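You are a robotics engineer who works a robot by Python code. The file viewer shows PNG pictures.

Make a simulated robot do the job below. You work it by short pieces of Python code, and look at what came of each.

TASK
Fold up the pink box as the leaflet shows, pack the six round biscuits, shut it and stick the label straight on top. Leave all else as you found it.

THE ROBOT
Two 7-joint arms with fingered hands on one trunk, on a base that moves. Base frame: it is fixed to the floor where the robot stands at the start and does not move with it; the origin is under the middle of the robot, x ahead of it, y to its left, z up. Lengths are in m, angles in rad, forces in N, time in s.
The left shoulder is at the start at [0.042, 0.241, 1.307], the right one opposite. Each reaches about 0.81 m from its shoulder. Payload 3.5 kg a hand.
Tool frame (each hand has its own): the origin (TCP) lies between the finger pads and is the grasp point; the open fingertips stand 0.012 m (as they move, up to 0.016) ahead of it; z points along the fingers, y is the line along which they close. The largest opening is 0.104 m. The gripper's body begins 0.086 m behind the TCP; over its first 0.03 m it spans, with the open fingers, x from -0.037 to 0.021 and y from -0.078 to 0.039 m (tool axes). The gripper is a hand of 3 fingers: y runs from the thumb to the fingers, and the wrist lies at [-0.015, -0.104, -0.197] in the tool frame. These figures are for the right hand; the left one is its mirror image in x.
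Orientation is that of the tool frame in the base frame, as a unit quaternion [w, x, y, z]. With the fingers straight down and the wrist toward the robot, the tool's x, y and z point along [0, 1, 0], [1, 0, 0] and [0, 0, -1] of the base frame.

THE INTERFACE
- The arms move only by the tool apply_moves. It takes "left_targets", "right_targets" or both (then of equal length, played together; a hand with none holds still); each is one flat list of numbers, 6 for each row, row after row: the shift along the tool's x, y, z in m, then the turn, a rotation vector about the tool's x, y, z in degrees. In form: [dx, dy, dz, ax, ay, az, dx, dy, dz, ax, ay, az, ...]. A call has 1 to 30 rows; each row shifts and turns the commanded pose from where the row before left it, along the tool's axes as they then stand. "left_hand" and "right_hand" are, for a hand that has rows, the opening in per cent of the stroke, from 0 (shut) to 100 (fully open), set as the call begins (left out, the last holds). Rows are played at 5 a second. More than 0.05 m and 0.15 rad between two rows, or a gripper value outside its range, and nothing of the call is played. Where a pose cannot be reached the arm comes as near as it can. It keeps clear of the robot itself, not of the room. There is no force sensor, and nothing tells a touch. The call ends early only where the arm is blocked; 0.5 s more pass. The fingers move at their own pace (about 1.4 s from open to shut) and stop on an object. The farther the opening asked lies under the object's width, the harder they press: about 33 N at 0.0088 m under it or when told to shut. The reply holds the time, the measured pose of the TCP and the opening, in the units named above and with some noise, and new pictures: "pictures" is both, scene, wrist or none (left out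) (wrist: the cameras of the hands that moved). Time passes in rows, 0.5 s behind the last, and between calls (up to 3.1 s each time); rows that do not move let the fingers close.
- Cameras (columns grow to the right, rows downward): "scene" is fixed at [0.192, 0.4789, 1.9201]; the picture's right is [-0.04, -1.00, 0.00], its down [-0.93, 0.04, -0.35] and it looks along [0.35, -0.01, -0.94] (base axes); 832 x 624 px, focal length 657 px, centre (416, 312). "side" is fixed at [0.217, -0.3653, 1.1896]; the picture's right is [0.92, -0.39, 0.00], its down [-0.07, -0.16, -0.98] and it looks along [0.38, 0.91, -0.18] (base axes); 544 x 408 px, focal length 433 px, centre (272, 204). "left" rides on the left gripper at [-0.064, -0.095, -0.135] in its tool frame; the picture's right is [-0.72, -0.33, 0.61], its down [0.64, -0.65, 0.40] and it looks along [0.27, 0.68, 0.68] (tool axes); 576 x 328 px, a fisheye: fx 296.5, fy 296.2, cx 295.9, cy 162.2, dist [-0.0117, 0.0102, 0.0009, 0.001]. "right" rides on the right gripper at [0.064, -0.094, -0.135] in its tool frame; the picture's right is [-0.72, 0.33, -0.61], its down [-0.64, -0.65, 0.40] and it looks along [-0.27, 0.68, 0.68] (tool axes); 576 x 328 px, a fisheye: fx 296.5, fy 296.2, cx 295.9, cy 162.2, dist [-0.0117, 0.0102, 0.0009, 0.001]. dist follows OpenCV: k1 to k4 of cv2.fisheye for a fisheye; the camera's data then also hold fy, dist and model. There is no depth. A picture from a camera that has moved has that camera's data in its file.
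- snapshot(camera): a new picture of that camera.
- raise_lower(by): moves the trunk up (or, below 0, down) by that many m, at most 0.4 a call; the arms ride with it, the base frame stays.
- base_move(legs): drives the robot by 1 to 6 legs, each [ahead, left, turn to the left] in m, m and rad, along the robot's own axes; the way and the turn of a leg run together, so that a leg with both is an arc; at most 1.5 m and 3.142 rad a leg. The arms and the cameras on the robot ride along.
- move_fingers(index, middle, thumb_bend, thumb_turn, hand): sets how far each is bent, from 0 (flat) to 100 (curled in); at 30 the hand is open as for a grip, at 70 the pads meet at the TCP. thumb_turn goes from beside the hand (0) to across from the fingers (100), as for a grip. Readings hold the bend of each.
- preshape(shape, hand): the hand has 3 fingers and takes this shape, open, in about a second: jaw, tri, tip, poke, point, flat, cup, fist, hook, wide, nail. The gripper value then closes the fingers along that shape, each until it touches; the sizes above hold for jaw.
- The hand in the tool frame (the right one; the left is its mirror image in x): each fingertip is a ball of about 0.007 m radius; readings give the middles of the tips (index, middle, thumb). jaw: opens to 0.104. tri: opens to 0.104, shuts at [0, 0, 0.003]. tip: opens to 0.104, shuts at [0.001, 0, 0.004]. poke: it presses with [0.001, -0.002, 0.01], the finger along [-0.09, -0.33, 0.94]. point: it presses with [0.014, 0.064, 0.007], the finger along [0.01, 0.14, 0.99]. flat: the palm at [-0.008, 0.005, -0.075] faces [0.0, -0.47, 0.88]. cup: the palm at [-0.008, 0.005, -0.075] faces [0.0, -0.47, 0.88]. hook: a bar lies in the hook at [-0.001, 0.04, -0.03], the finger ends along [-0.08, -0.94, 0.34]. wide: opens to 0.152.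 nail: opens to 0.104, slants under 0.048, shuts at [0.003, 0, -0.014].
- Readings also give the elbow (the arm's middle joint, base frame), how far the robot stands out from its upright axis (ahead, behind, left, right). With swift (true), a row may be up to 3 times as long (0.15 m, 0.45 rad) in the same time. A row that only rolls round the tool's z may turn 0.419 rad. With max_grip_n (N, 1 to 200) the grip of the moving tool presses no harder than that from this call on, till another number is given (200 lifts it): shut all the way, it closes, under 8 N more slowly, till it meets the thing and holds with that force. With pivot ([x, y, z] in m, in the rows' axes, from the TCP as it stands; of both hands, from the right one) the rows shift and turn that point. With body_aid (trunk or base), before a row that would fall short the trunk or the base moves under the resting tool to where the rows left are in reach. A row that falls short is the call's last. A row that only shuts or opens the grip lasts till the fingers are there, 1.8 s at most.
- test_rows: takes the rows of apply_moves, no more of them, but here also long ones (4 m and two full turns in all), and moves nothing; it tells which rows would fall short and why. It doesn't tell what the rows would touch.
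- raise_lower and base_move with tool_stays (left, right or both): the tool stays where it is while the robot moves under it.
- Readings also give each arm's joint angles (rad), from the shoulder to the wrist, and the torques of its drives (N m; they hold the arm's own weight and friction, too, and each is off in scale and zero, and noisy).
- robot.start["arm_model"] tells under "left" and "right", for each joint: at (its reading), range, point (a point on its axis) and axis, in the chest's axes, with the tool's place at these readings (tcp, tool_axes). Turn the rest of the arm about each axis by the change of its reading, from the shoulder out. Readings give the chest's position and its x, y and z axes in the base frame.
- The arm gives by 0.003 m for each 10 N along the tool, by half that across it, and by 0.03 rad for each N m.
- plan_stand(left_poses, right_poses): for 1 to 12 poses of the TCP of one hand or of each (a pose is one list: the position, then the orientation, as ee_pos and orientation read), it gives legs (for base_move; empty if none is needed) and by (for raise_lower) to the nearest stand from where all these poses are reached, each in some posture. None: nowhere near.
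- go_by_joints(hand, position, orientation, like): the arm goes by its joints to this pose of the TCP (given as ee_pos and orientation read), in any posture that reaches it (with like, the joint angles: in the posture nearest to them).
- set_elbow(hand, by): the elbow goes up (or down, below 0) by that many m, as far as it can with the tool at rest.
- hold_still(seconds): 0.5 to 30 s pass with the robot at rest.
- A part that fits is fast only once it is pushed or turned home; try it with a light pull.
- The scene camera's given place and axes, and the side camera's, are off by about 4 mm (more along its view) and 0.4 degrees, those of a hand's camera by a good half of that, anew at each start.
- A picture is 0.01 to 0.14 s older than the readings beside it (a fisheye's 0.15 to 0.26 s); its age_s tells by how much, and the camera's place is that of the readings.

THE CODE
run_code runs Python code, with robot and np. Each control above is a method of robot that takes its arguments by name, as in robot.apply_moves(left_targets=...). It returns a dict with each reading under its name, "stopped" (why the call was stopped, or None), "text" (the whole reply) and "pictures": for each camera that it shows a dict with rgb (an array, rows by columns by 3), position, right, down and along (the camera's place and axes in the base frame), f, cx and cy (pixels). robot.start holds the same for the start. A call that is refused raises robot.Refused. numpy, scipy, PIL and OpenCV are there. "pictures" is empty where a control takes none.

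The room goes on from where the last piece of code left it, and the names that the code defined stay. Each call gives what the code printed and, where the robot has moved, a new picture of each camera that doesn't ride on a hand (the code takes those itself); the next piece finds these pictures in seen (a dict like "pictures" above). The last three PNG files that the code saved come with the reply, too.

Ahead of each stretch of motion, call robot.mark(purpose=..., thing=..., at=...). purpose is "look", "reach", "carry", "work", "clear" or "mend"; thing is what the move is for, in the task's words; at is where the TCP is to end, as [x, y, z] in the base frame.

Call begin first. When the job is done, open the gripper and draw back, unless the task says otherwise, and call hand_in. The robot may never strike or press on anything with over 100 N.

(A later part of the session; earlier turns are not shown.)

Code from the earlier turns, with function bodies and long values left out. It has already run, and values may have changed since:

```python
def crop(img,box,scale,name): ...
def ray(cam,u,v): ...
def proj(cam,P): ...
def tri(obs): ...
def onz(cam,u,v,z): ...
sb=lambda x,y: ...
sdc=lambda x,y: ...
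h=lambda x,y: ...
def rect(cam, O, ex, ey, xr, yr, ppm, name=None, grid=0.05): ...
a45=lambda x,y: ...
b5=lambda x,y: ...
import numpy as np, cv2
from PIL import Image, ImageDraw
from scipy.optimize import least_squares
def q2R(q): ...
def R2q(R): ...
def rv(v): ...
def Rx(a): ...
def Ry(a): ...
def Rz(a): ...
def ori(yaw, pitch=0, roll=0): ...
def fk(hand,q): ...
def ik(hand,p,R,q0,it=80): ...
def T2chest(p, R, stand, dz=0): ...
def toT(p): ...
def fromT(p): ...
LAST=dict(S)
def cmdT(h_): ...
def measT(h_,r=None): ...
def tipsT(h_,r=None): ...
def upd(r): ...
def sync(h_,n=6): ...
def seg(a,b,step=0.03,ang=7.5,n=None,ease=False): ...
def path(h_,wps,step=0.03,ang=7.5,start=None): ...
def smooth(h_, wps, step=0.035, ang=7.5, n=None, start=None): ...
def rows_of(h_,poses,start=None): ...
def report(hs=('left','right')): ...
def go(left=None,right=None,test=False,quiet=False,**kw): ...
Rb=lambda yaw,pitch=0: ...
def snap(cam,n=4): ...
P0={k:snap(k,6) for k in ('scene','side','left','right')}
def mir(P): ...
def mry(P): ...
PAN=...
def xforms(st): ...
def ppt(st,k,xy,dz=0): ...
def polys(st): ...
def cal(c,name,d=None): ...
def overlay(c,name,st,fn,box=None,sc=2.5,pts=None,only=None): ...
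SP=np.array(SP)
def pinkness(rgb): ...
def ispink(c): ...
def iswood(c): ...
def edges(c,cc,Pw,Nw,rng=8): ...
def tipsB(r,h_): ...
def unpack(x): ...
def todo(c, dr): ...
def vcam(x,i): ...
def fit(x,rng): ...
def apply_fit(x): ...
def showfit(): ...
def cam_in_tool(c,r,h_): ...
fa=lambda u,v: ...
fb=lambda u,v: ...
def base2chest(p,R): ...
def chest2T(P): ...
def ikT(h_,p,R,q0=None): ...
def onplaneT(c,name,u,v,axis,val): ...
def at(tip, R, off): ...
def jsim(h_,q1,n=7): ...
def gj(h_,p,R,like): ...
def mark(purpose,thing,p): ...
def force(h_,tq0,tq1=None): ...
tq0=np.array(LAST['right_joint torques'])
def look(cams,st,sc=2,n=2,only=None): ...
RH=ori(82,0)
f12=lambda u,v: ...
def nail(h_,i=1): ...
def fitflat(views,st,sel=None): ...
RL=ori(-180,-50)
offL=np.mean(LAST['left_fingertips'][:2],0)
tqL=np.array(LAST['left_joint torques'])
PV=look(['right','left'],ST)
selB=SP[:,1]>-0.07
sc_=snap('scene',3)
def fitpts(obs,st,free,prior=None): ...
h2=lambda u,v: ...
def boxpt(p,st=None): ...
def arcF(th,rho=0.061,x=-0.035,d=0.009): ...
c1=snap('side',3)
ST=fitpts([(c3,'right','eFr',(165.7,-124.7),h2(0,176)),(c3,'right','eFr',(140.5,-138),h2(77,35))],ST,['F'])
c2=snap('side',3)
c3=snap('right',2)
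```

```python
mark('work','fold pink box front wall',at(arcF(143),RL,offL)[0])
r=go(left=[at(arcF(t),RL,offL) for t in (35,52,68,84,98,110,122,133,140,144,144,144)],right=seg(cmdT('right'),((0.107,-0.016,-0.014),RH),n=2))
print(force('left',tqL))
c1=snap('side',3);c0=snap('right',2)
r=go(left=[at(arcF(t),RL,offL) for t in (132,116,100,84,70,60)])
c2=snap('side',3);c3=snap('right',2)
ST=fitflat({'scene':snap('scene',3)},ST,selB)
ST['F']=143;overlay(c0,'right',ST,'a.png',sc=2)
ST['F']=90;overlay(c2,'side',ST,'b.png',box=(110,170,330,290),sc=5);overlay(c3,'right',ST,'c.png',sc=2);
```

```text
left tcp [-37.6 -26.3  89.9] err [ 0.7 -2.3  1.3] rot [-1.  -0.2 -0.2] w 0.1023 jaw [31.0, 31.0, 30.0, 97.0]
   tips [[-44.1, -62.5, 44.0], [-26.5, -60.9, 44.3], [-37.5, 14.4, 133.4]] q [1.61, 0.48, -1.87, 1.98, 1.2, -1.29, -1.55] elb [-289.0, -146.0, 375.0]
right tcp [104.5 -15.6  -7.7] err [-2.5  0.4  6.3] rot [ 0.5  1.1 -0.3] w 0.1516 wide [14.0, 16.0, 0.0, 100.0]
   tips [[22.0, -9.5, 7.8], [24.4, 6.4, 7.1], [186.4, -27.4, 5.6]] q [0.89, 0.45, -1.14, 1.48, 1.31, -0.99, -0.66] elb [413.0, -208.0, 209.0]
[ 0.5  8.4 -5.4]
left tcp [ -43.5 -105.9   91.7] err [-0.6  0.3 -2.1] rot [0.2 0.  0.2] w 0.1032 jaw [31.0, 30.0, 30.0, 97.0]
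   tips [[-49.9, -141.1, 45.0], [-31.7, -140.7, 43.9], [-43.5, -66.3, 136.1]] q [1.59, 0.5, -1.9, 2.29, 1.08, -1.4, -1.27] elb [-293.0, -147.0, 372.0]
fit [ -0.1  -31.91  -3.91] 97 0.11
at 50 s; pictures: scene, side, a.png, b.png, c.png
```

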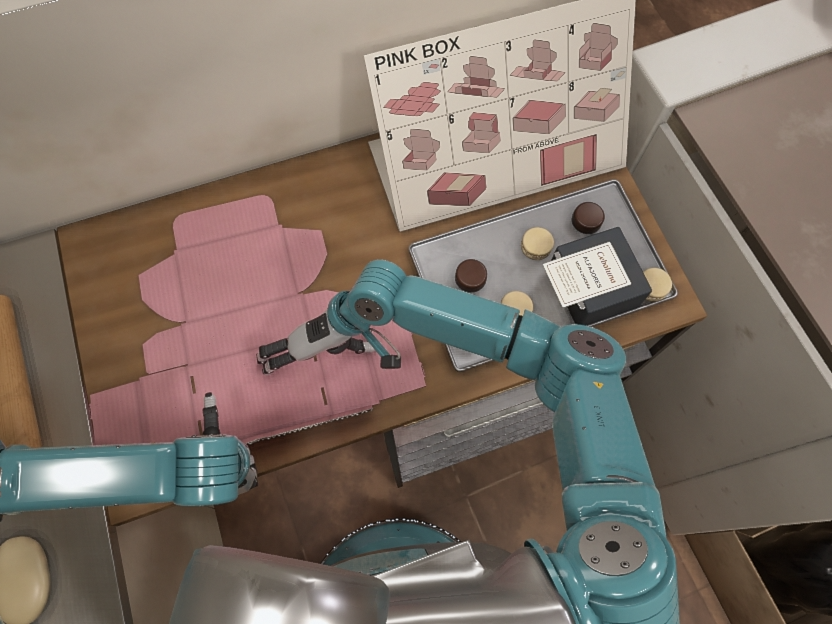

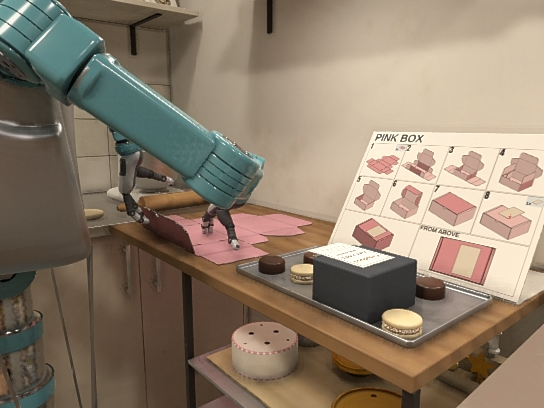

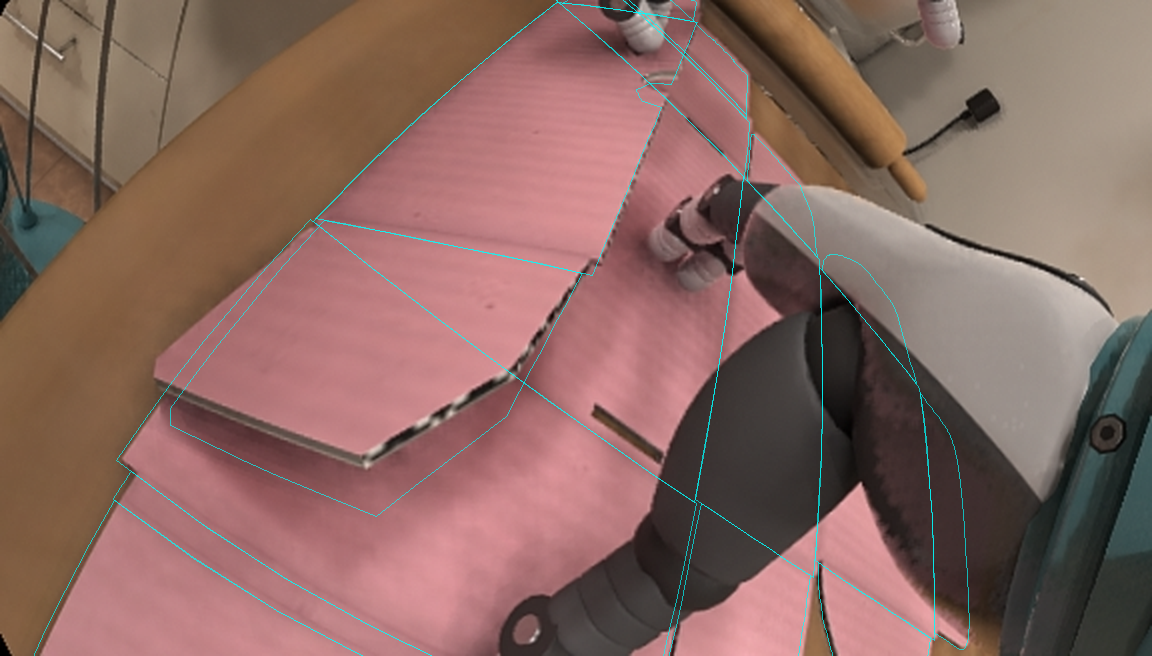

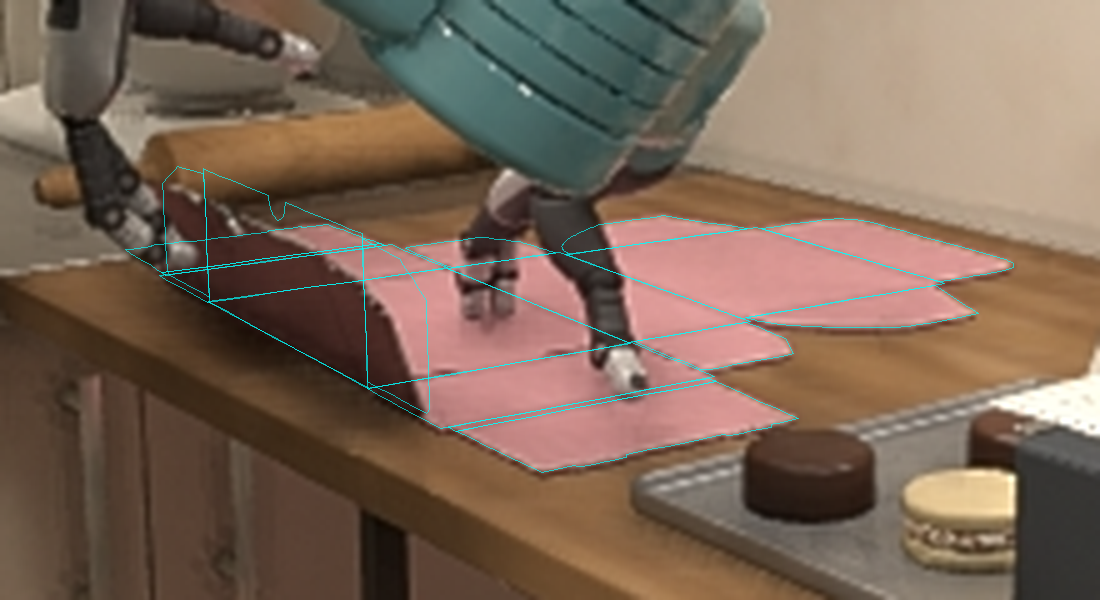

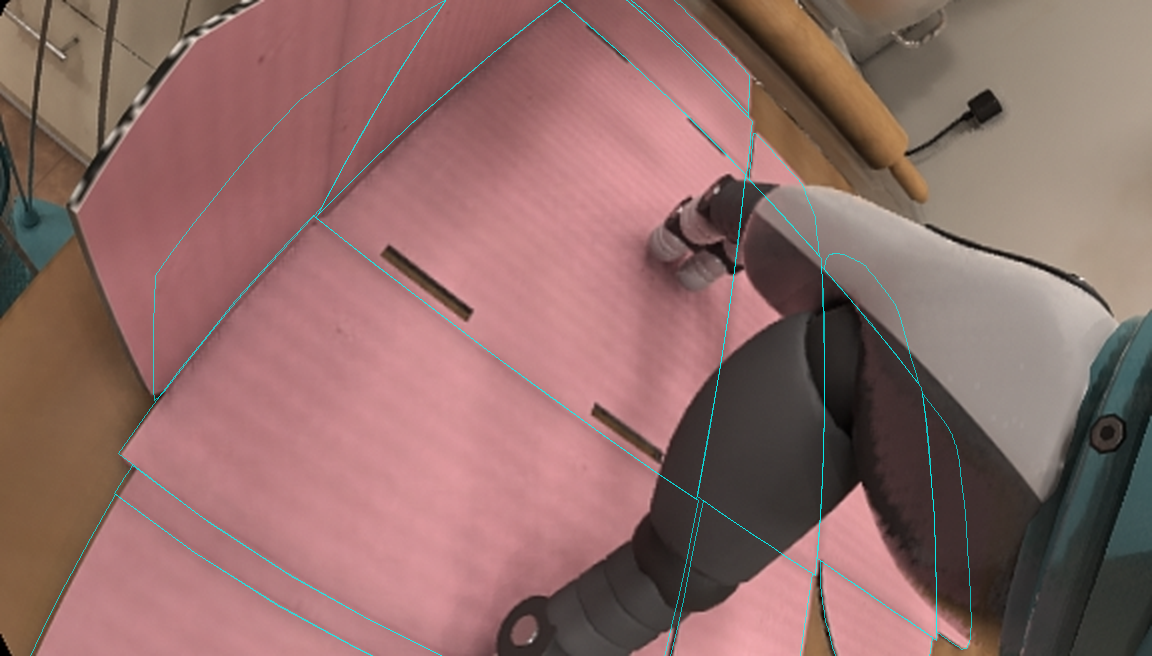

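```python
ST['F']=69
ST=fitpts([(c3,'right','eFr',(165.7,-124.7),h2(74,210)),(c3,'right','eFr',(140.5,-138),h2(195,38))],ST,['F'])
aF=lambda t:at(arcF(t,x=-0.03),RL,offL)
mark('work','fold pink box front wall',aF(170)[0])
r=go(left=[aF(t) for t in (75,90,105,120,134,146,155,160)])
print(force('left',tqL))
c0=snap('right',2);ST['F']=158;overlay(c0,'right',ST,'a.png',sc=2);
```

```text
{'F': 72.9} res [ 0.   0.6  0.  -1. ]
left tcp [-32.3 -15.3  80.4] err [ 0.5 -4.6  5.6] rot [-1.1 -0.4 -0.4] w 0.0995 jaw [31.0, 36.0, 30.0, 97.0]
   tips [[-38.7, -51.6, 34.5], [-22.5, -46.1, 39.3], [-32.9, 24.3, 122.9]] q [1.58, 0.45, -1.87, 1.9, 1.2, -1.26, -1.6] elb [-280.0, -143.0, 370.0]
[  2.1  11.1 -13.4]
at 52 s; pictures: scene, side, a.png
```

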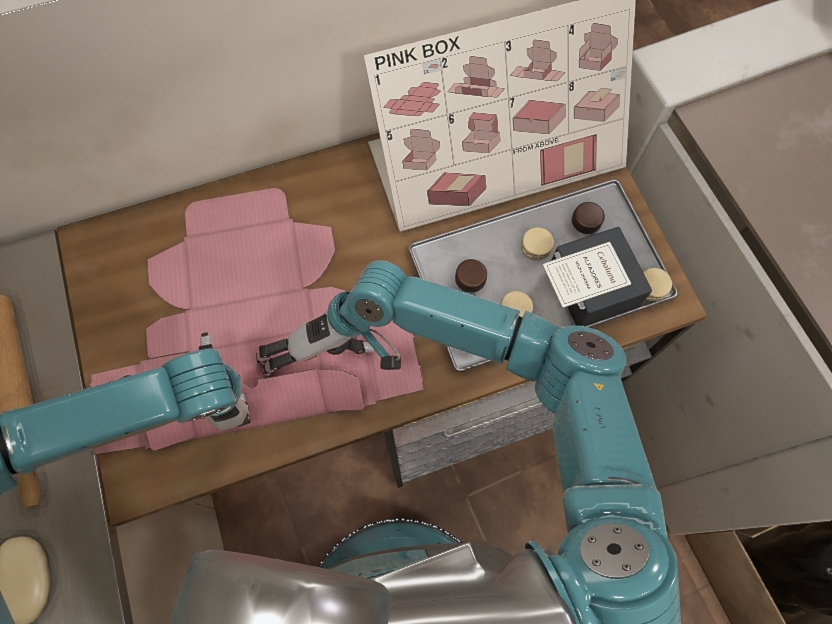

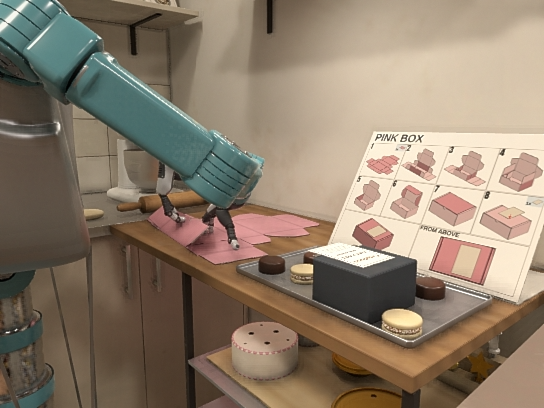

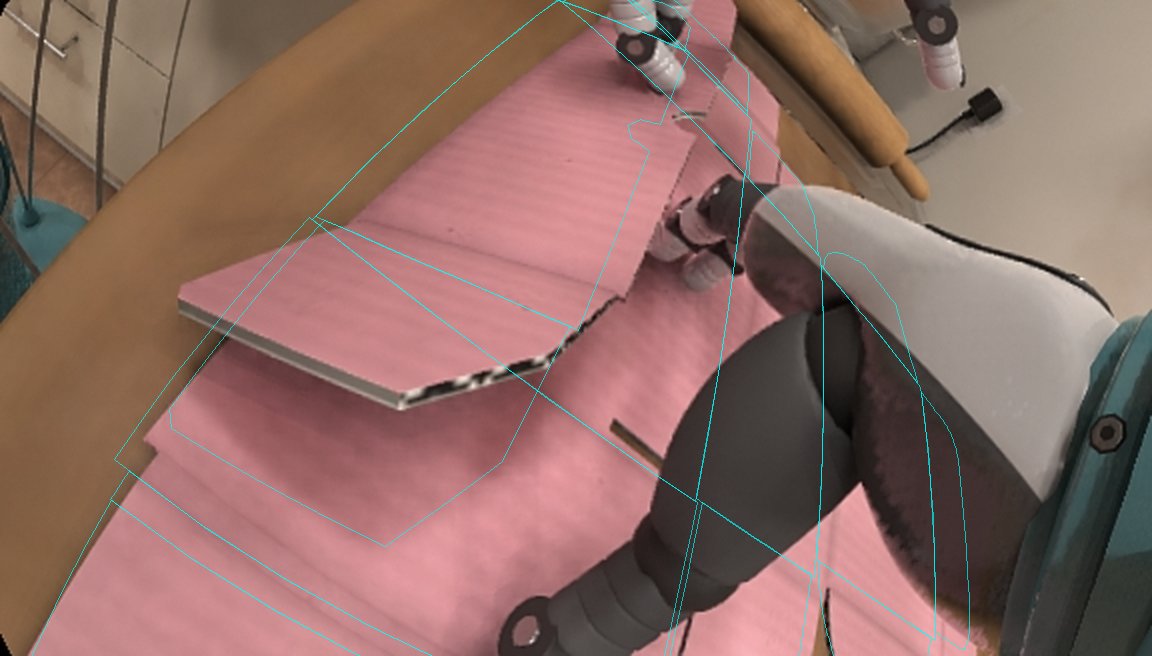

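```python
ST=fitflat({'scene':snap('scene',3)},{**ST,'x':0,'y':-22,'yaw':-6},SP[:,1]>0.05)
ST['eFr']=-20
S2=fitpts([(c0,'right','eFr',(165.7,-124.7),h2(402,402)),(c0,'right','eFr',(140.5,-138),h2(548,360)),(c0,'right','F',(100.7,-142.7),h2(625,297)),(c0,'right','eFr',(165.7,-76),h2(180,306))],ST,['F','eFr'])
r=go(left=[aF(t) for t in (140,126,112,98,84,70,62)])
c2=snap('side',3);c3=snap('right',2)
ST=fitflat({'scene':snap('scene',3)},ST,selB)
ST['F']=77;ST['eFr']=0;overlay(c2,'side',ST,'b.png',box=(110,170,330,290),sc=5);overlay(c3,'right',ST,'c.png',sc=2);
```

```text
fit [  0.27 -18.08  -8.18] 81 0.1
{'F': 147.5, 'eFr': -23.2} res [-6.1  1.5 -4.8  3.3 -5.8  4.1 -8.5 -4.8]
left tcp [-47.3 -84.3  94.9] err [-1.   0.2 -0.2] rot [ 0.2 -0.1  0.1] w 0.0987 jaw [31.0, 30.0, 29.0, 97.0]
   tips [[-53.6, -119.6, 48.2], [-36.2, -119.2, 46.4], [-48.0, -45.7, 138.3]] q [1.6, 0.52, -1.89, 2.22, 1.1, -1.37, -1.35] elb [-302.0, -150.0, 373.0]
fit [  0.53 -17.95  -8.11] 97 0.1
at 54 s; pictures: scene, side, b.png, c.png
```

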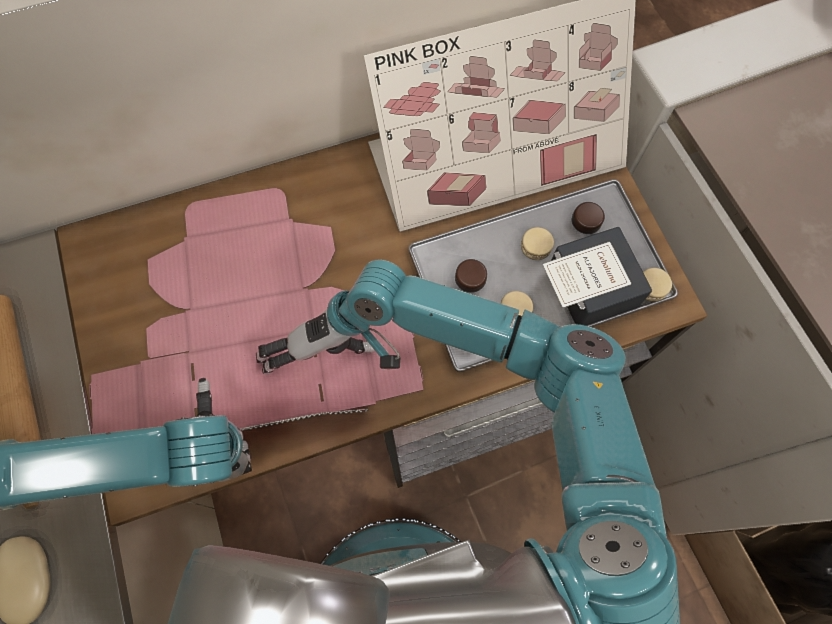

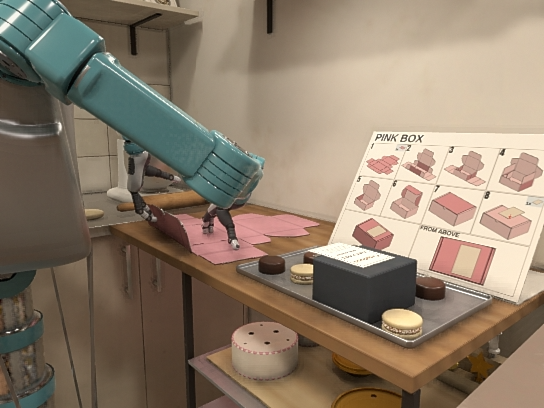

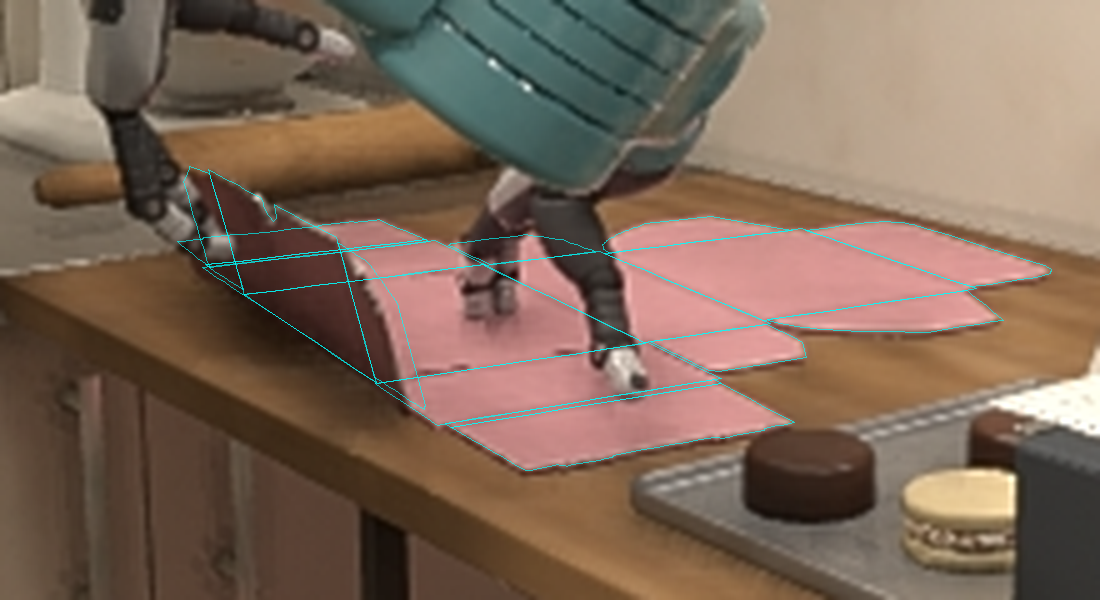

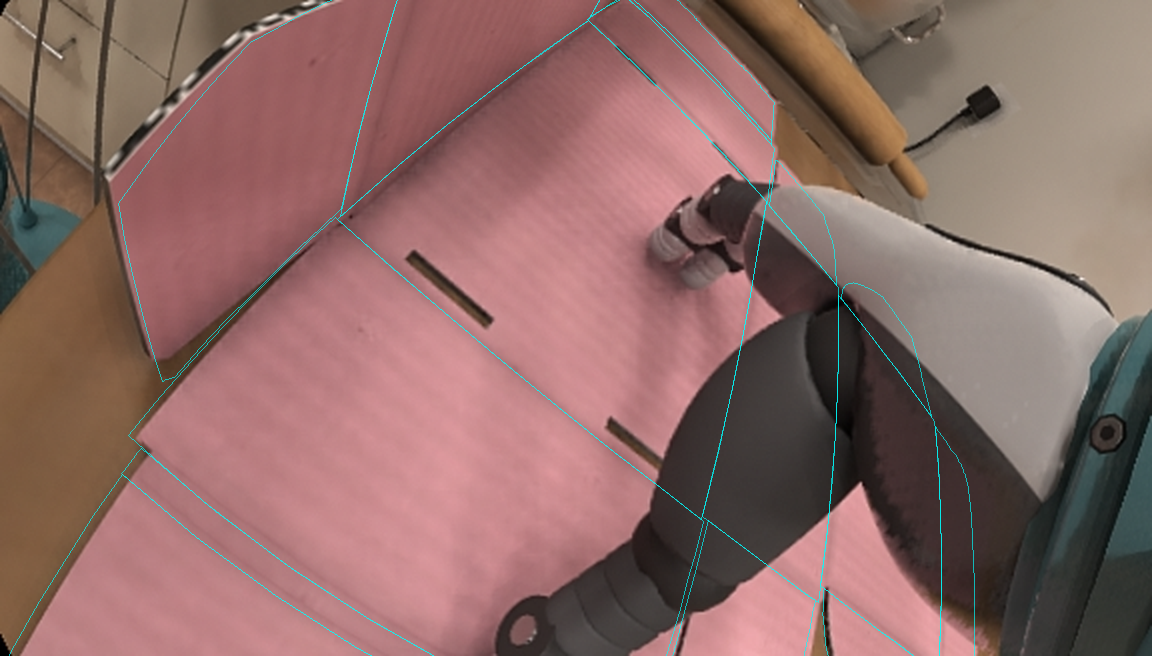

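```python
lib4=r'''
from matplotlib.path import Path as MPath
TIPS={'jaw':[[0.006,0.058,0.003],[-0.011,0.058,0.0045],[0,-0.059,0.002]],'wide':[[0.0057,0.084,-0.014],[-0.0105,0.083,-0.0125],[-0.001,-0.083,-0.0126]],'shut':[[0.006,0.007,0.004],[-0.011,0.007,0.004],[0,-0.008,0.003]]}
def jawtips(pc):
    a=np.array(TIPS['shut']);b=np.array(TIPS['jaw']);t=pc/100;o=a+(b-a)*t;o[:,2]+=0.002*4*t*(1-t);return o
def chain(base,tip,L,sgn,ratio):
    base=np.array(base);tip=np.array(tip);d=tip-base;D=np.linalg.norm(d);u=d/D
    n=np.cross([1,0,0],u)*-sgn;n/=np.linalg.norm(n)   # dorsal side
    def pts(b):
        a=np.array([0,b,b*(1+ratio)]);return np.vstack([[0,0],np.cumsum(np.c_[np.cos(a),-np.sin(a)]*np.array(L)[:,None],0)])
    bs=np.linspace(0,1.7,60);b=bs[np.argmin([abs(np.linalg.norm(pts(b)[-1])-D) for b in bs])]
    P=pts(b);a=np.arctan2(P[-1,1],P[-1,0]);P=P@np.array([[np.cos(a),-np.sin(a)],[np.sin(a),np.cos(a)]])*D/np.linalg.norm(P[-1])
    return base+P[:,:1]*u+P[:,1:]*n
def hand_spheres(tips):
    out=[]
    def cap(nm,a,b,r0,r1=None,n=4):
        for t in np.linspace(0,1,n): out.append((nm,np.array(a)+(np.array(b)-np.array(a))*t,r0+((r1 or r0)-r0)*t))
    for nm,b,t in(('index',(0.010,0.024,-0.072),tips[0]),('middle',(-0.017,0.027,-0.077),tips[1])):
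        P=chain(b,t,[0.043,0.025,0.0175],1,0.8)
        cap(nm+'1',P[0],P[1],0.010,0.0095,5);cap(nm+'2',P[1],P[2],0.009,0.0085);cap(nm+'3',P[2],P[3],0.008,0.007,3)
    P=chain((0.010,-0.035,-0.096),tips[2],[0.050,0.032,0.022],-1,1.0)
    cap('thumb1',P[0],P[1],0.015,0.012,5);cap('thumb2',P[1],P[2],0.010,0.009);cap('thumb3',P[2],P[3],0.0085,0.0075,3)
    cap('palm',(0.006,0.018,-0.082),(0.0,-0.055,-0.140),0.014,0.022,7);cap('palm',(-0.016,0.020,-0.086),(-0.018,-0.055,-0.140),0.014,0.022,7)
    cap('palm',(-0.012,-0.005,-0.088),(-0.012,-0.05,-0.112),0.016,0.022,4)
    cap('flange',(-0.015,-0.066,-0.152),(-0.015,-0.075,-0.163),0.038,n=2);cap('wrist',(-0.015,-0.104,-0.197),(-0.015,-0.104,-0.197),0.06,n=1)
    cap('cam',(0.069,-0.105,-0.148),(0.069,-0.105,-0.148),0.026,n=1);cap('cam',(0.02,-0.07,-0.15),(0.06,-0.098,-0.143),0.008,n=5)
    return [o[0] for o in out],np.array([o[1] for o in out]),np.array([o[2] for o in out])
def hand_world(h_,pose,tips,q0=None):
    nm,P,r=hand_spheres(np.array(tips))
    if h_=='left': P=P*[-1,1,1]
    P=pose[0]+P@pose[1].T;q=e=None
    if q0 is not None:
        q,e,pts=ikT(h_,pose[0],pose[1],q0);F=np.linspace(pts[5],pts[3],8)[1:]
        P=np.vstack([P,F]);r=np.r_[r,[0.05]*7];nm=nm+['forearm']*7
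    return nm,P,r,q,e
def pdist(P,st):
    X=xforms(st);out={}
    for k in PAN:
        R,t=X[k];Q=(P-t)@R;poly=np.array(PAN[k][3])/1000
        a=poly;b=np.roll(poly,-1,0);ab=b-a;tt=np.clip(((Q[:,None,:2]-a)*ab).sum(2)/(ab*ab).sum(1),0,1)
        d=np.linalg.norm(Q[:,None,:2]-(a+tt[...,None]*ab),axis=2).min(1);d[MPath(poly).contains_points(Q[:,:2])]=0
        out[k]=np.hypot(d,Q[:,2])-0.001
    return out
OBST={'bisc':[(0.352,-0.052),(0.43,-0.042),(0.383,0.035),(0.508,0.053),(0.61,0.072),(0.66,-0.078)]}
def envdist(P):
    o={};ins=(P[:,1]>-0.156)|(P[:,0]<-0.26)
    o['table']=np.where(ins,P[:,2]+0.002,np.hypot(np.minimum(-0.156-P[:,1],P[:,0]+0.26),np.maximum(P[:,2],0)))
    def bx(lo,hi): return np.linalg.norm(np.maximum(0,np.maximum(np.array(lo)-P,P-np.array(hi))),axis=1)
    o['tray']=bx((0.30,-0.108,0),(0.70,0.13,0.011));o['disp']=bx((0.505,-0.108,0),(0.62,0.01,0.08));o['label']=bx((0.475,-0.085,0.075),(0.59,-0.005,0.08))
    o['pin']=bx((-0.39,-0.1,0),(-0.325,0.35,0.06));o['wall']=0.365-P[:,1];o['torso']=bx((-0.08,-0.6,-0.1),(0.21,-0.32,0.4));o['mixer']=bx((-0.8,0.03,0),(-0.55,0.35,0.36))
    o['leaflet']=np.hypot(np.maximum(0,0.30-P[:,0]),np.maximum(0,(0.15+0.45*P[:,2]-P[:,1])*0.91))
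    if OBST['bisc']: o['bisc']=np.min([np.hypot(np.maximum(0,np.hypot(P[:,0]-a,P[:,1]-b)-0.026),np.maximum(0,P[:,2]-0.028)) for a,b in OBST['bisc']],0)
    return o
def check(h_,poses,tips,sts,thr=0.008,other=None,every=1,q0=None,skip=()):
    q=LAST[h_+'_joint angles'] if q0 is None else q0
    for i,pose in enumerate(poses):
        if i%every and i!=len(poses)-1: continue
        st=sts[i] if isinstance(sts,list) else sts
        tp=tips[i] if np.ndim(tips)==3 else tips
        nm,P,r,q,e=hand_world(h_,pose,tp,q);D={**pdist(P,st),**envdist(P)}
        if other is not None:
            op=other[1][min(i,len(other[1])-1)] if isinstance(other[1],list) else other[1]
            _,P2,r2,_,_=hand_world(other[0],op,other[2]);D['OTHER']=(np.linalg.norm(P[:,None]-P2[None],axis=2)-r2).min(1)
        s=[]
        for k,d in D.items():
            d=d-r;j=np.argmin(d)
            if d[j]<thr and k not in skip: s.append('%s/%s %.0f'%(k,nm[j],d[j]*1000))
        print(i,'IKERR %.3f'%e if e>0.002 else '',np.round(q,1).tolist() if (i==len(poses)-1 or e>0.002) else '',', '.join(s))
    return q
'''
try:
    exec(lib4)
except ImportError as e:
    print(e)
    lib4=lib4.replace("from matplotlib.path import Path as MPath","""class MPath:
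    def __init__(s,p): s.p=np.float32(p*1000)
    def contains_points(s,Q): return np.array([cv2.pointPolygonTest(s.p,(float(a*1000),float(b*1000)),False)>0 for a,b in Q])""");exec(lib4)
open('lib4.py','w').write(lib4)
ST['eFr']=-6;ST['eFl']=-6
ST=fitpts([(c3,'right','eFr',(165.7,-124.7),h2(108,176)),(c3,'right','eFr',(140.5,-138),h2(248,36)),(c3,'right','eFr',(165.7,-76),h2(152,356))],ST,['F','eFr'])
nm,P,r_,_,_=hand_world('right',measT('right'),LAST['right_fingertips']);nm,P2_,r2,_,_=hand_world('left',measT('left'),np.array(LAST['left_fingertips'])*[-1,1,1])
def drawhand(c,name,Ps,rs,fn,box,sc):
    im=overlay(c,name,None,None,box=box,sc=sc);d=ImageDraw.Draw(im,'RGBA');cc=cal(c,name)
    uv=(proj(cc,fromT(Ps))+.5-box[:2])*sc;z=np.linalg.norm(fromT(Ps)-cc['position'],axis=1)
    for (u,v),rr in zip(uv,rs/z*c['f']*sc): d.ellipse([u-rr,v-rr,u+rr,v+rr],outline=(255,255,0,110))
    im.save(fn)
drawhand(c2,'side',np.vstack([P,P2_]),np.r_[r_,r2],'a.png',(100,100,290,270),6)
```

```text
No module named 'matplotlib'
{'F': 79.6, 'eFr': -6.0} res [-3.1  4.8 -0.6  1.  -5.5  2.3]
at 54 s; pictures: a.png
```

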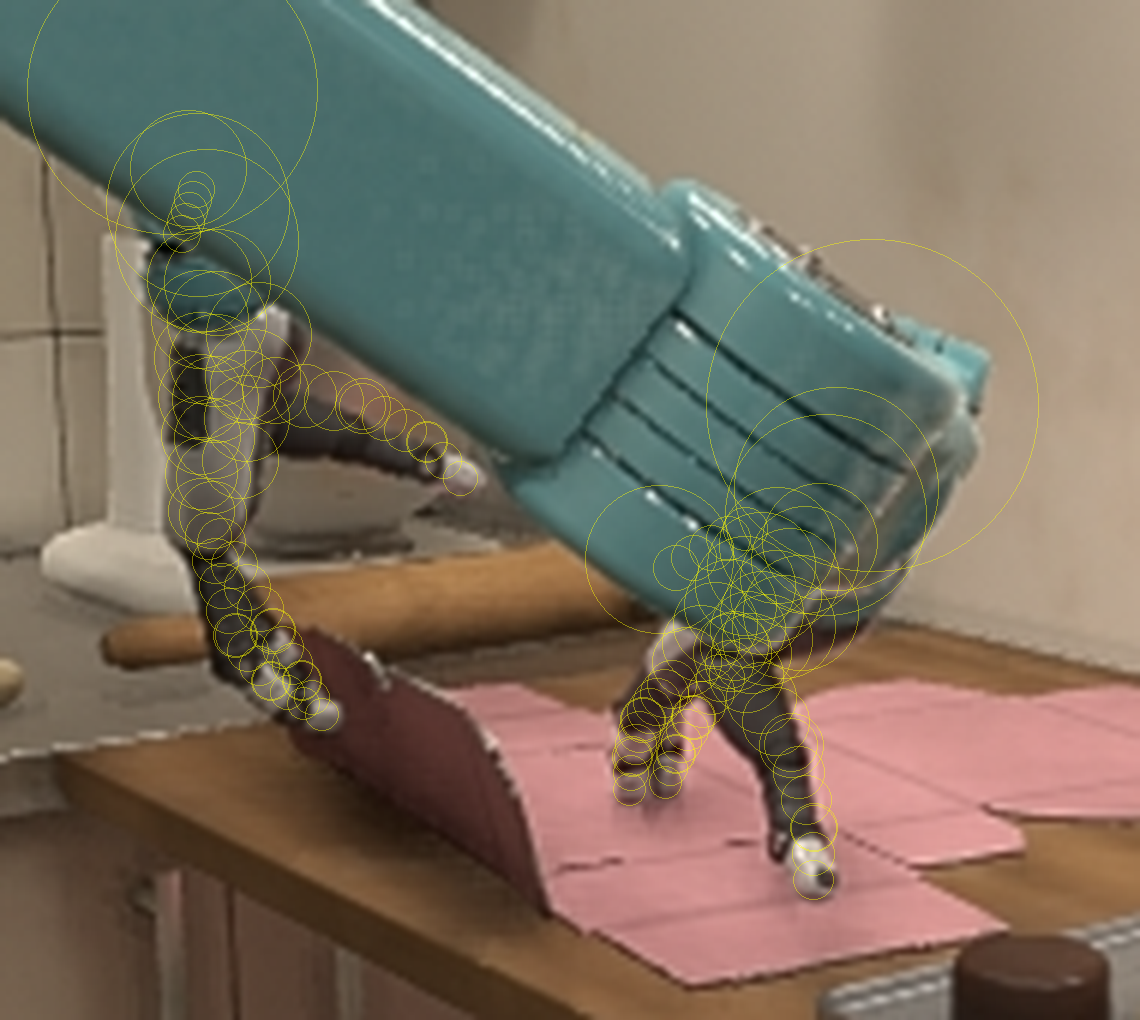

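```python
lib4=lib4.replace("chain((0.010,-0.035,-0.096),tips[2],[0.050,0.032,0.022],-1,1.0)","chain((0.010,-0.032,-0.086),tips[2],[0.043,0.030,0.021],-1,1.0)").replace("(0.010,0.024,-0.072)","(0.010,0.027,-0.072)").replace("(-0.017,0.027,-0.077)","(-0.017,0.030,-0.077)");exec(lib4);open('lib4.py','w').write(lib4)
ST['F']=78
oriR=lambda th,p,tilt=0:Rx(th)@Rz(tilt)@ori(-90,-p)
offR=np.array([-0.0025,0.058,0.0038])
pr1=smooth('right',[((0.13,-0.01,0.07),ori(70,-5)),at((0.15,0.04,0.13),oriR(100,135,35),offR),at((0.20,0.06,0.12),oriR(50,115,18),offR),at((0.22,0.06,0.09),oriR(10,108),offR)],step=0.04,ang=8)
RP=Rz(ST['yaw'])@ori(-180,-14)
pinch=(ppt(ST,'F',(65,-116)),RP)
pl1=seg(cmdT('left'),cmdT('left'),n=4)+smooth('left',[(boxpt((0.02,-0.09,0.085)),Rz(ST['yaw'])@ori(-180,-32)),pinch],n=len(pr1)-8)
print(len(pr1),'R');qr=check('right',pr1,TIPS['wide'],ST,other=('left',pl1,TIPS['jaw']),every=2)
print('L');ql=check('left',pl1,jawtips(70),ST,every=3)
S1={**ST,'x':3,'y':-70,'yaw':0}
def rolled(st,phi):
    s=dict(st);s['ty']=-phi;d=np.array([-0.166,0,0]);v=d-Ry(-phi)@d;s['x']+=v[0]*1000;s['z']=v[2]*1000;s['Ol']=0.58*phi;return s
def pinchpose(s): return (ppt(s,'F',(65,-116)),xforms(s)['base'][0]@ori(-180,-14))
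S1r=rolled(S1,13)
print('lift');check('left',[pinchpose(S1),pinchpose(S1r)],TIPS['shut'],[S1,S1r],q0=ql)
def backpose(th,st,rho=0.056,X=0.083):
    s=dict(st);s['B']=th
    thh=np.interp(th,[30,60,90,135],[12,45,75,105]);p=np.interp(th,[30,60,90,135],[111,122,138,145]);tl=np.interp(th,[30,60,90,135],[0,14,24,22])
    return at(ppt(s,'B',(X*1000,70+rho*1000),-8.3),Rz(st['yaw'])@oriR(thh,p,tl),offR),s
ent=[at((X,0.052,0.026),oriR(10,111),offR) for X in (0.22,0.18,0.14,0.09)]
print('entry');q=check('right',ent,TIPS['jaw'],S1r,q0=qr,other=('left',pinchpose(S1r),TIPS['shut']))
RLh=Rx(12)@ori(-85,0);fw=np.array([0.0025,0.0835,-0.013])
hold=at(boxpt((-0.045,-0.028,0.007),S1),RLh,fw)
bp=[backpose(t,S1) for t in (35,50,65,80,95,110,125,135)]
print('fold');check('right',[b[0] for b in bp],TIPS['jaw'],[b[1] for b in bp],q0=q,other=('left',hold,TIPS['wide']))
print('hold');check('left',[hold]*4,TIPS['wide'],[b[1] for b in bp[4:]],q0=ql);
```

```text
23 R
0   
2   
4   
6   
8   
10   
12   
14   
16   
18   
20   
22  [0.7, 0.6, -0.4, 1.1, 1.9, -1.5, 1.4] 
L
0   F/middle3 3
3   F/middle3 3
6   
9   
12   
15   
18  [1.4, 0.1, -1.7, 1.5, 1.7, -1.5, -1.9] 
lift
0   F/middle3 -1
1  [1.4, 0.4, -1.6, 1.9, 1.7, -1.4, -1.7] F/middle3 -1
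entry
0   tray/middle1 -0, disp/wrist -12, label/wrist -21, bisc/palm 4
1   label/wrist 2
2   
3  [0.6, 0.3, -0.4, 1.0, 1.8, -1.3, 1.3] 
fold
0   B/middle2 -3, L/index3 6, eBr/middle2 -3
1   B/middle3 -2, L/index3 6, eBr/middle2 -1, bisc/wrist 8
2   B/middle3 -2, L/index3 6, eBr/middle2 2
3   B/middle3 -2, L/index3 6, eBr/middle3 4
4   B/middle3 -2, L/index3 7, eBr/middle3 4
5   B/middle3 -3, L/index3 7, eBr/middle3 4
6   B/middle3 -4, eBr/middle3 4
7  [0.7, 0.4, -0.7, 1.2, 1.8, -1.4, -0.1] B/middle3 -4, eBr/middle3 4
hold
0   base/index3 -2, Il/thumb3 -5, table/thumb3 -2
1   base/index3 -2, Il/thumb3 -5, table/thumb3 -2
2   base/index3 -2, fl/flange 6, Il/thumb3 -5, table/thumb3 -2
3  [0.6, 1.1, -1.0, 2.0, 1.3, -0.8, -0.8] base/index3 -2, fl/palm -18, Il/thumb3 -5, table/thumb3 -2
at 54 s; pictures: none, as the robot has not moved
```

```python
pr1=smooth('right',[((0.125,-0.012,0.06),ori(75,-4)),at((0.14,0.04,0.13),oriR(100,130,35),offR),at((0.185,0.06,0.125),oriR(50,108,18),offR),at((0.205,0.058,0.085),oriR(10,95),offR)],step=0.04,ang=8)
pl1=smooth('left',[at((-0.03,-0.135,0.06),ori(-183,-46),offL),(boxpt((0.025,-0.088,0.075)),Rz(ST['yaw'])@ori(-180,-28)),pinch],n=len(pr1))
qr=check('right',pr1,TIPS['wide'],ST,other=('left',pl1,TIPS['jaw']),every=3)
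ql=check('left',pl1,TIPS['jaw'],ST,every=3)
ent=[at((X,0.053,Z),oriR(10,p),offR) for X,Z,p in ((0.2,0.06,95),(0.185,0.04,96),(0.16,0.03,99),(0.135,0.027,103),(0.11,0.026,107),(0.087,0.026,111))]
check('right',ent,TIPS['jaw'],S1r,q0=qr)
mark('reach','pink box front wall',pinch[0])
r=go(left=pl1[:2],right=pr1[:2],quiet=True)
r=go(left=pl1[2:],right=pr1[2:],right_hand=68)
print(LAST['right_fingertips'])
PV=look(['left','right'],ST)
```

```text
0   
3   
6   
9   
12   
15   
18   
21   
22  [0.7, 0.7, -0.6, 1.3, 1.8, -1.3, 1.7] 
0   
3   
6   
9   
12   
15   
18   
21   
22  [1.4, 0.1, -1.7, 1.5, 1.7, -1.5, -1.9] 
0   
1   
2   
3   
4   
5  [0.6, 0.3, -0.4, 1.0, 1.8, -1.3, 1.3] 
left tcp [  54.9 -105.5   45.1] err [1.3 0.4 0.1] rot [-0.1 -0.1 -0.2] w 0.0987 jaw [31.0, 30.0, 29.0, 97.0]
   tips [[40.4, -160.0, 28.3], [57.5, -163.3, 26.7], [62.6, -49.2, 57.2]] q [1.44, 0.12, -1.76, 1.47, 1.78, -1.48, -1.96] elb [-186.0, -129.0, 330.0]
right tcp [214.   51.8 141.2] err [ 0.1  1.3 -0.8] rot [-0.3  0.3  0. ] w 0.1045 wide [32.0, 30.0, 30.0, 97.0]
   tips [[205.6, 67.9, 85.8], [204.0, 50.3, 82.9], [217.2, 42.4, 199.2]] q [0.89, 0.78, -0.92, 1.33, 2.06, -1.12, 1.6] elb [505.0, -246.0, 252.0]
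[[0.0065, 0.0579, 0.003], [-0.0113, 0.0579, 0.0046], [0.0006, -0.0588, 0.0022]]
at 60 s; pictures: scene, side, a.png, b.png
```

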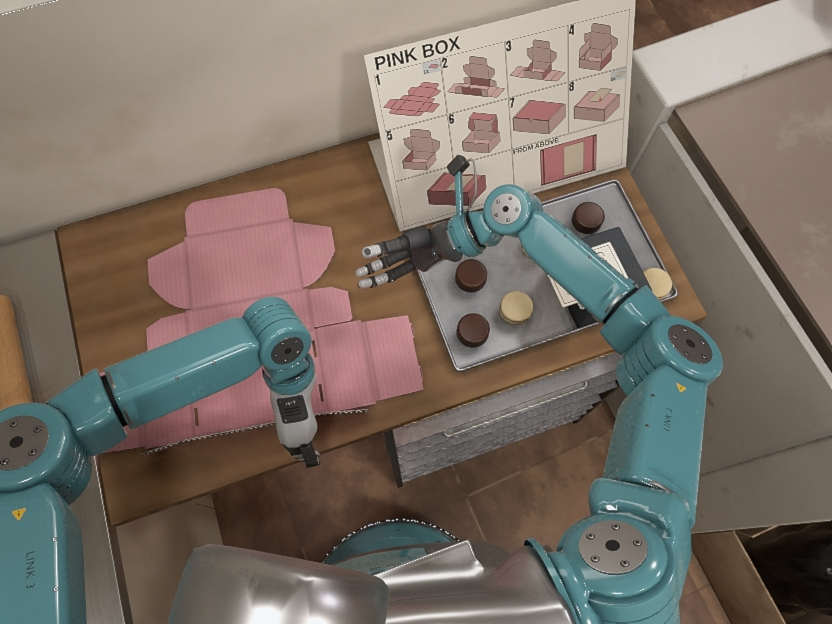

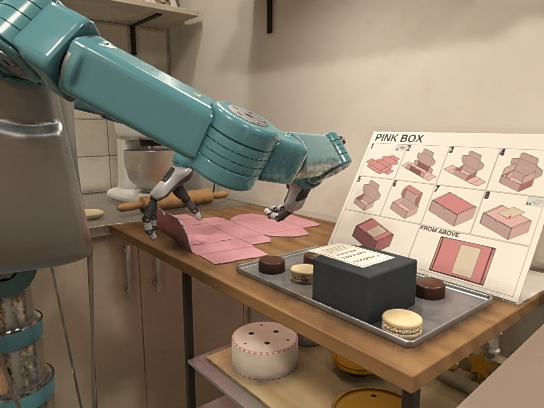

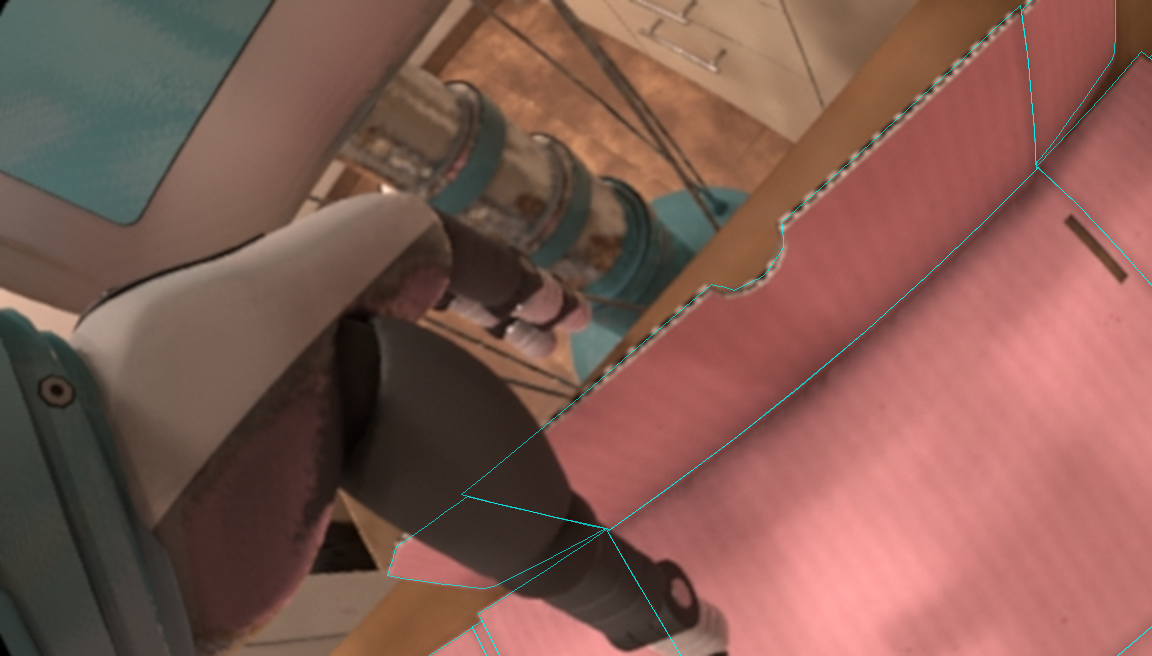

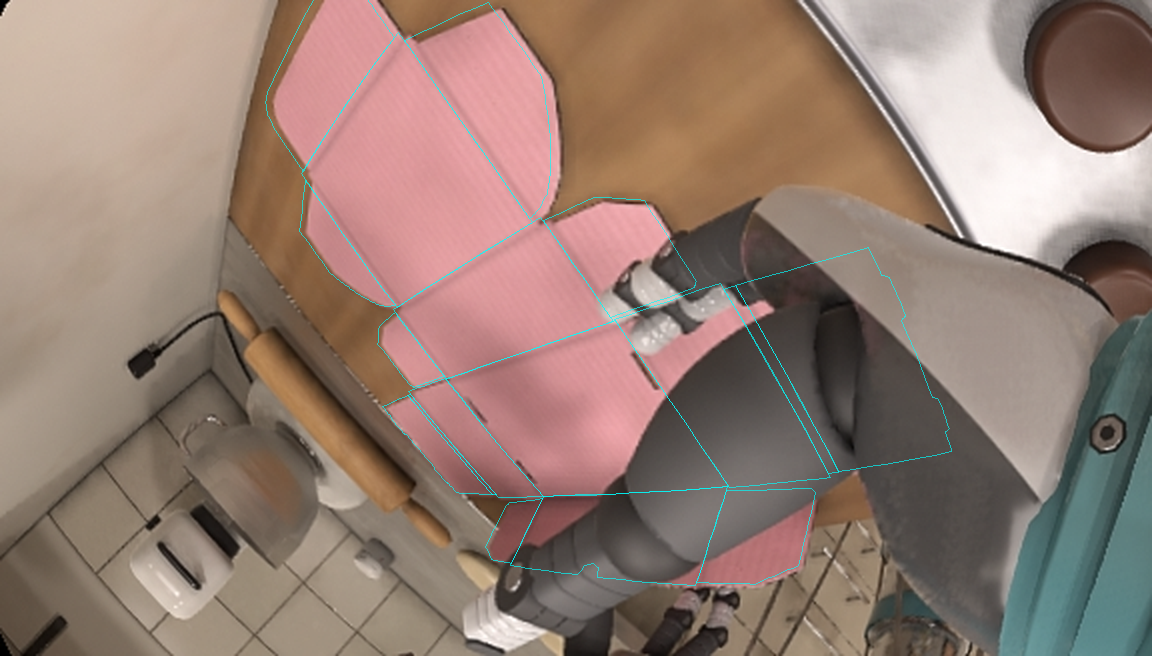

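```python
S1={**ST,'x':6,'y':-70,'yaw':0};S1r=rolled(S1,13)
mark('work','pinch pink box front wall',pinch[0])
r=go(left=[cmdT('left')],left_hand=0,max_grip_n=20)
mid=rolled({**ST,'x':5,'y':-58,'yaw':-1.5},3)
pl=smooth('left',[pinchpose(rolled({**ST,'x':2,'y':-35,'yaw':-5.5},1)),pinchpose(mid),pinchpose(rolled(S1,8)),pinchpose(S1r)],step=0.012,ang=3)
mark('carry','pink box blank',pl[-1][0])
r=go(left=pl)
PV=look(['side','right'],S1r)
```

```text
left tcp [  54.5 -105.6   44.7] err [ 0.8  0.3 -0.3] rot [-0.1 -0.1 -0.2] w 0.0272 jaw [44.0, 71.0, 78.0, 100.0]
   tips [[44.7, -138.6, 28.0], [67.1, -109.3, 39.7], [52.1, -103.7, 45.9]] q [1.44, 0.12, -1.76, 1.48, 1.77, -1.48, -1.96] elb [-187.0, -132.0, 331.0]
left tcp [  53.3 -150.1   96.1] err [-1.7 -0.5  0.3] rot [ 0.1 -0.  -0.2] w 0.0238 jaw [45.0, 71.0, 75.0, 100.0]
   tips [[51.5, -182.2, 79.9], [65.3, -150.9, 94.6], [50.6, -148.2, 96.6]] q [1.46, 0.36, -1.65, 1.87, 1.8, -1.31, -1.74] elb [-254.0, -138.0, 341.0]
at 68 s; pictures: scene, side, a.png, b.png
```

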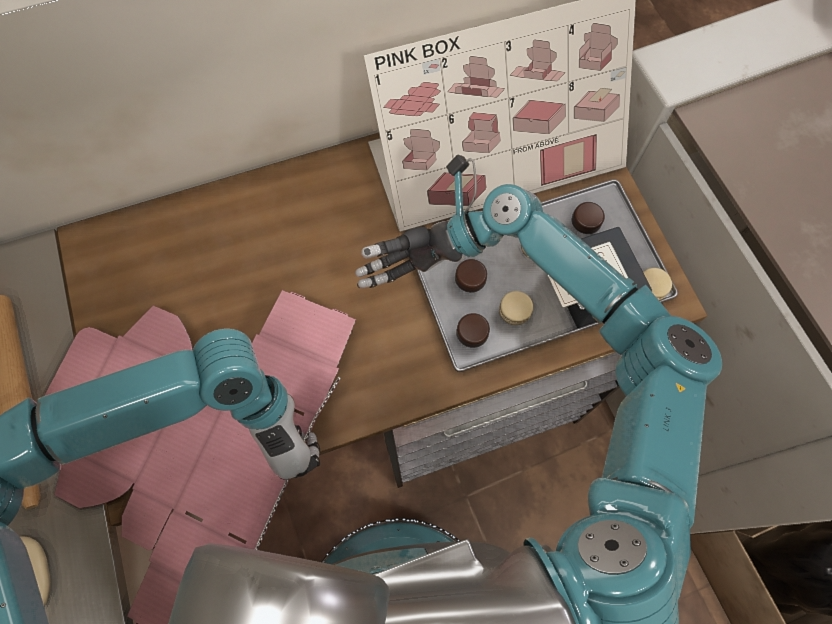

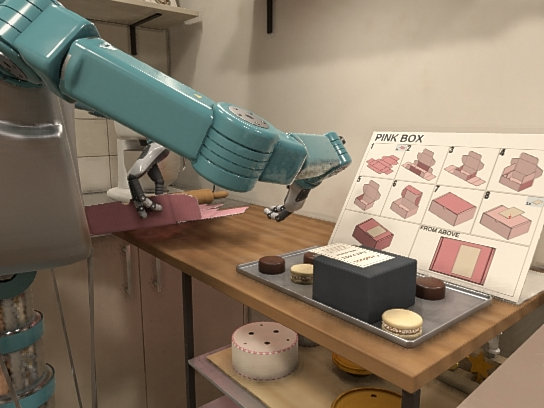

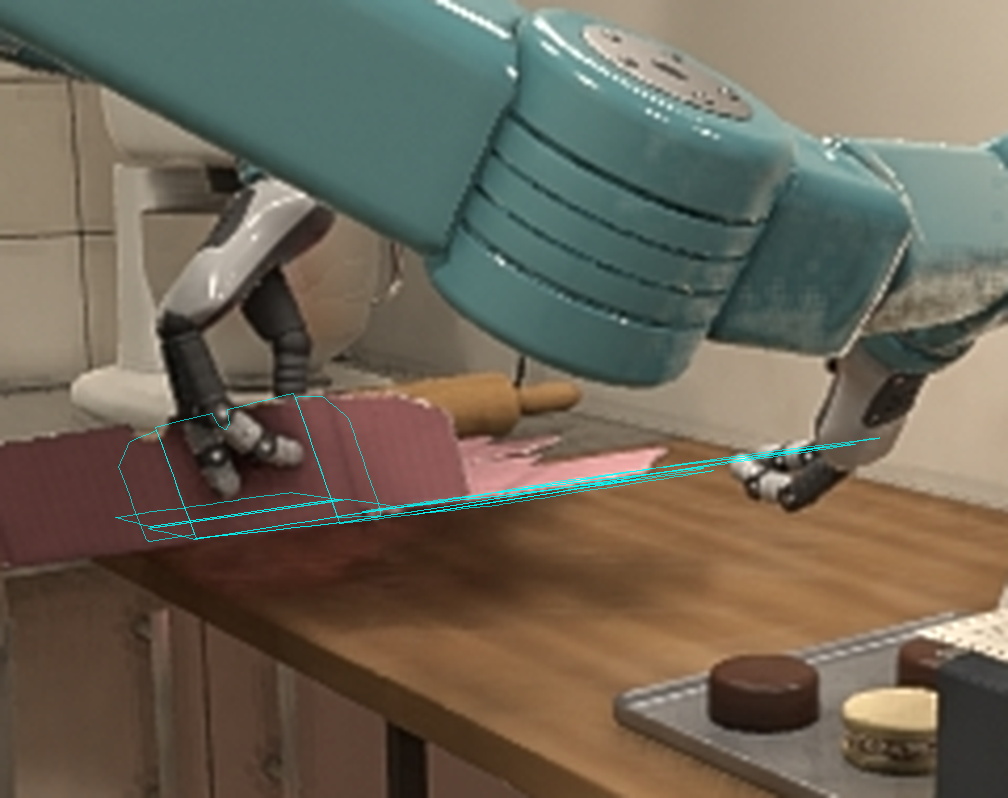

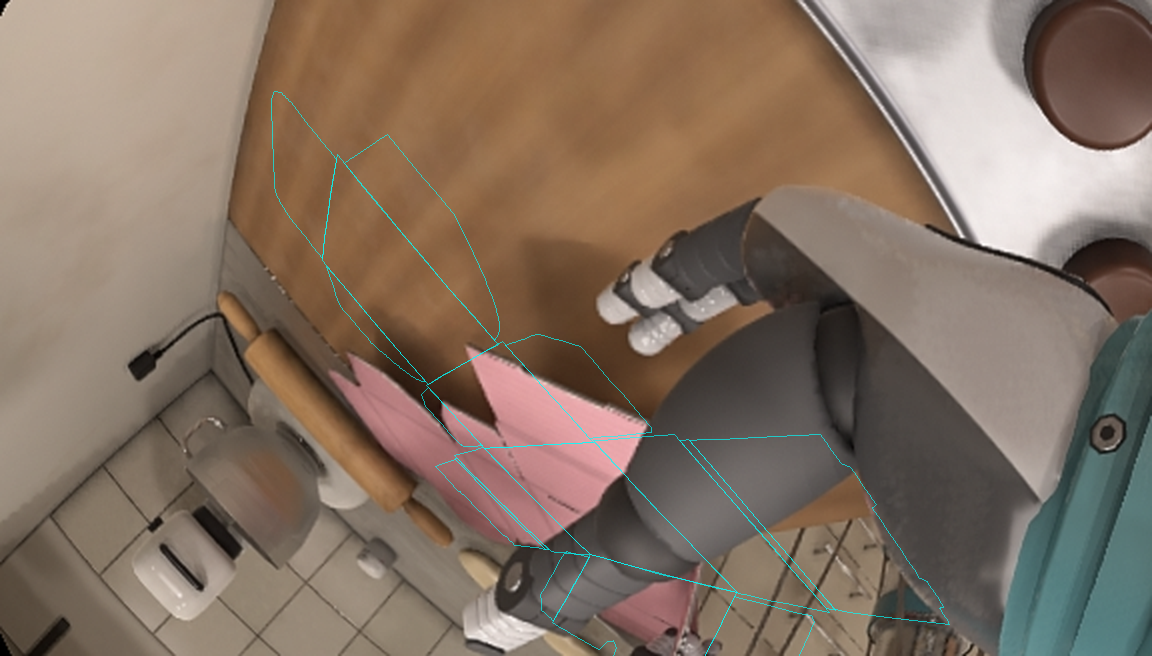

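```python
sc_=snap('scene',3);lc=snap('left',3)
crop(sc_['rgb'],(0,260,400,624),3.2,'a.png')
a=np.hstack([P0['scene']['rgb'][280:624,0:90],sc_['rgb'][280:624,0:90]]);crop(a,(0,0,180,344),2.5,'b.png')
crop(lc['rgb'],(0,0,576,328),2,'c.png')
print(LAST['left_fingertips'])
```

```text
[[-0.0053, 0.0349, 0.0071], [0.0114, 0.0018, 0.0039], [-0.0025, -0.0021, -0.0006]]
at 68 s; pictures: a.png, b.png, c.png
```

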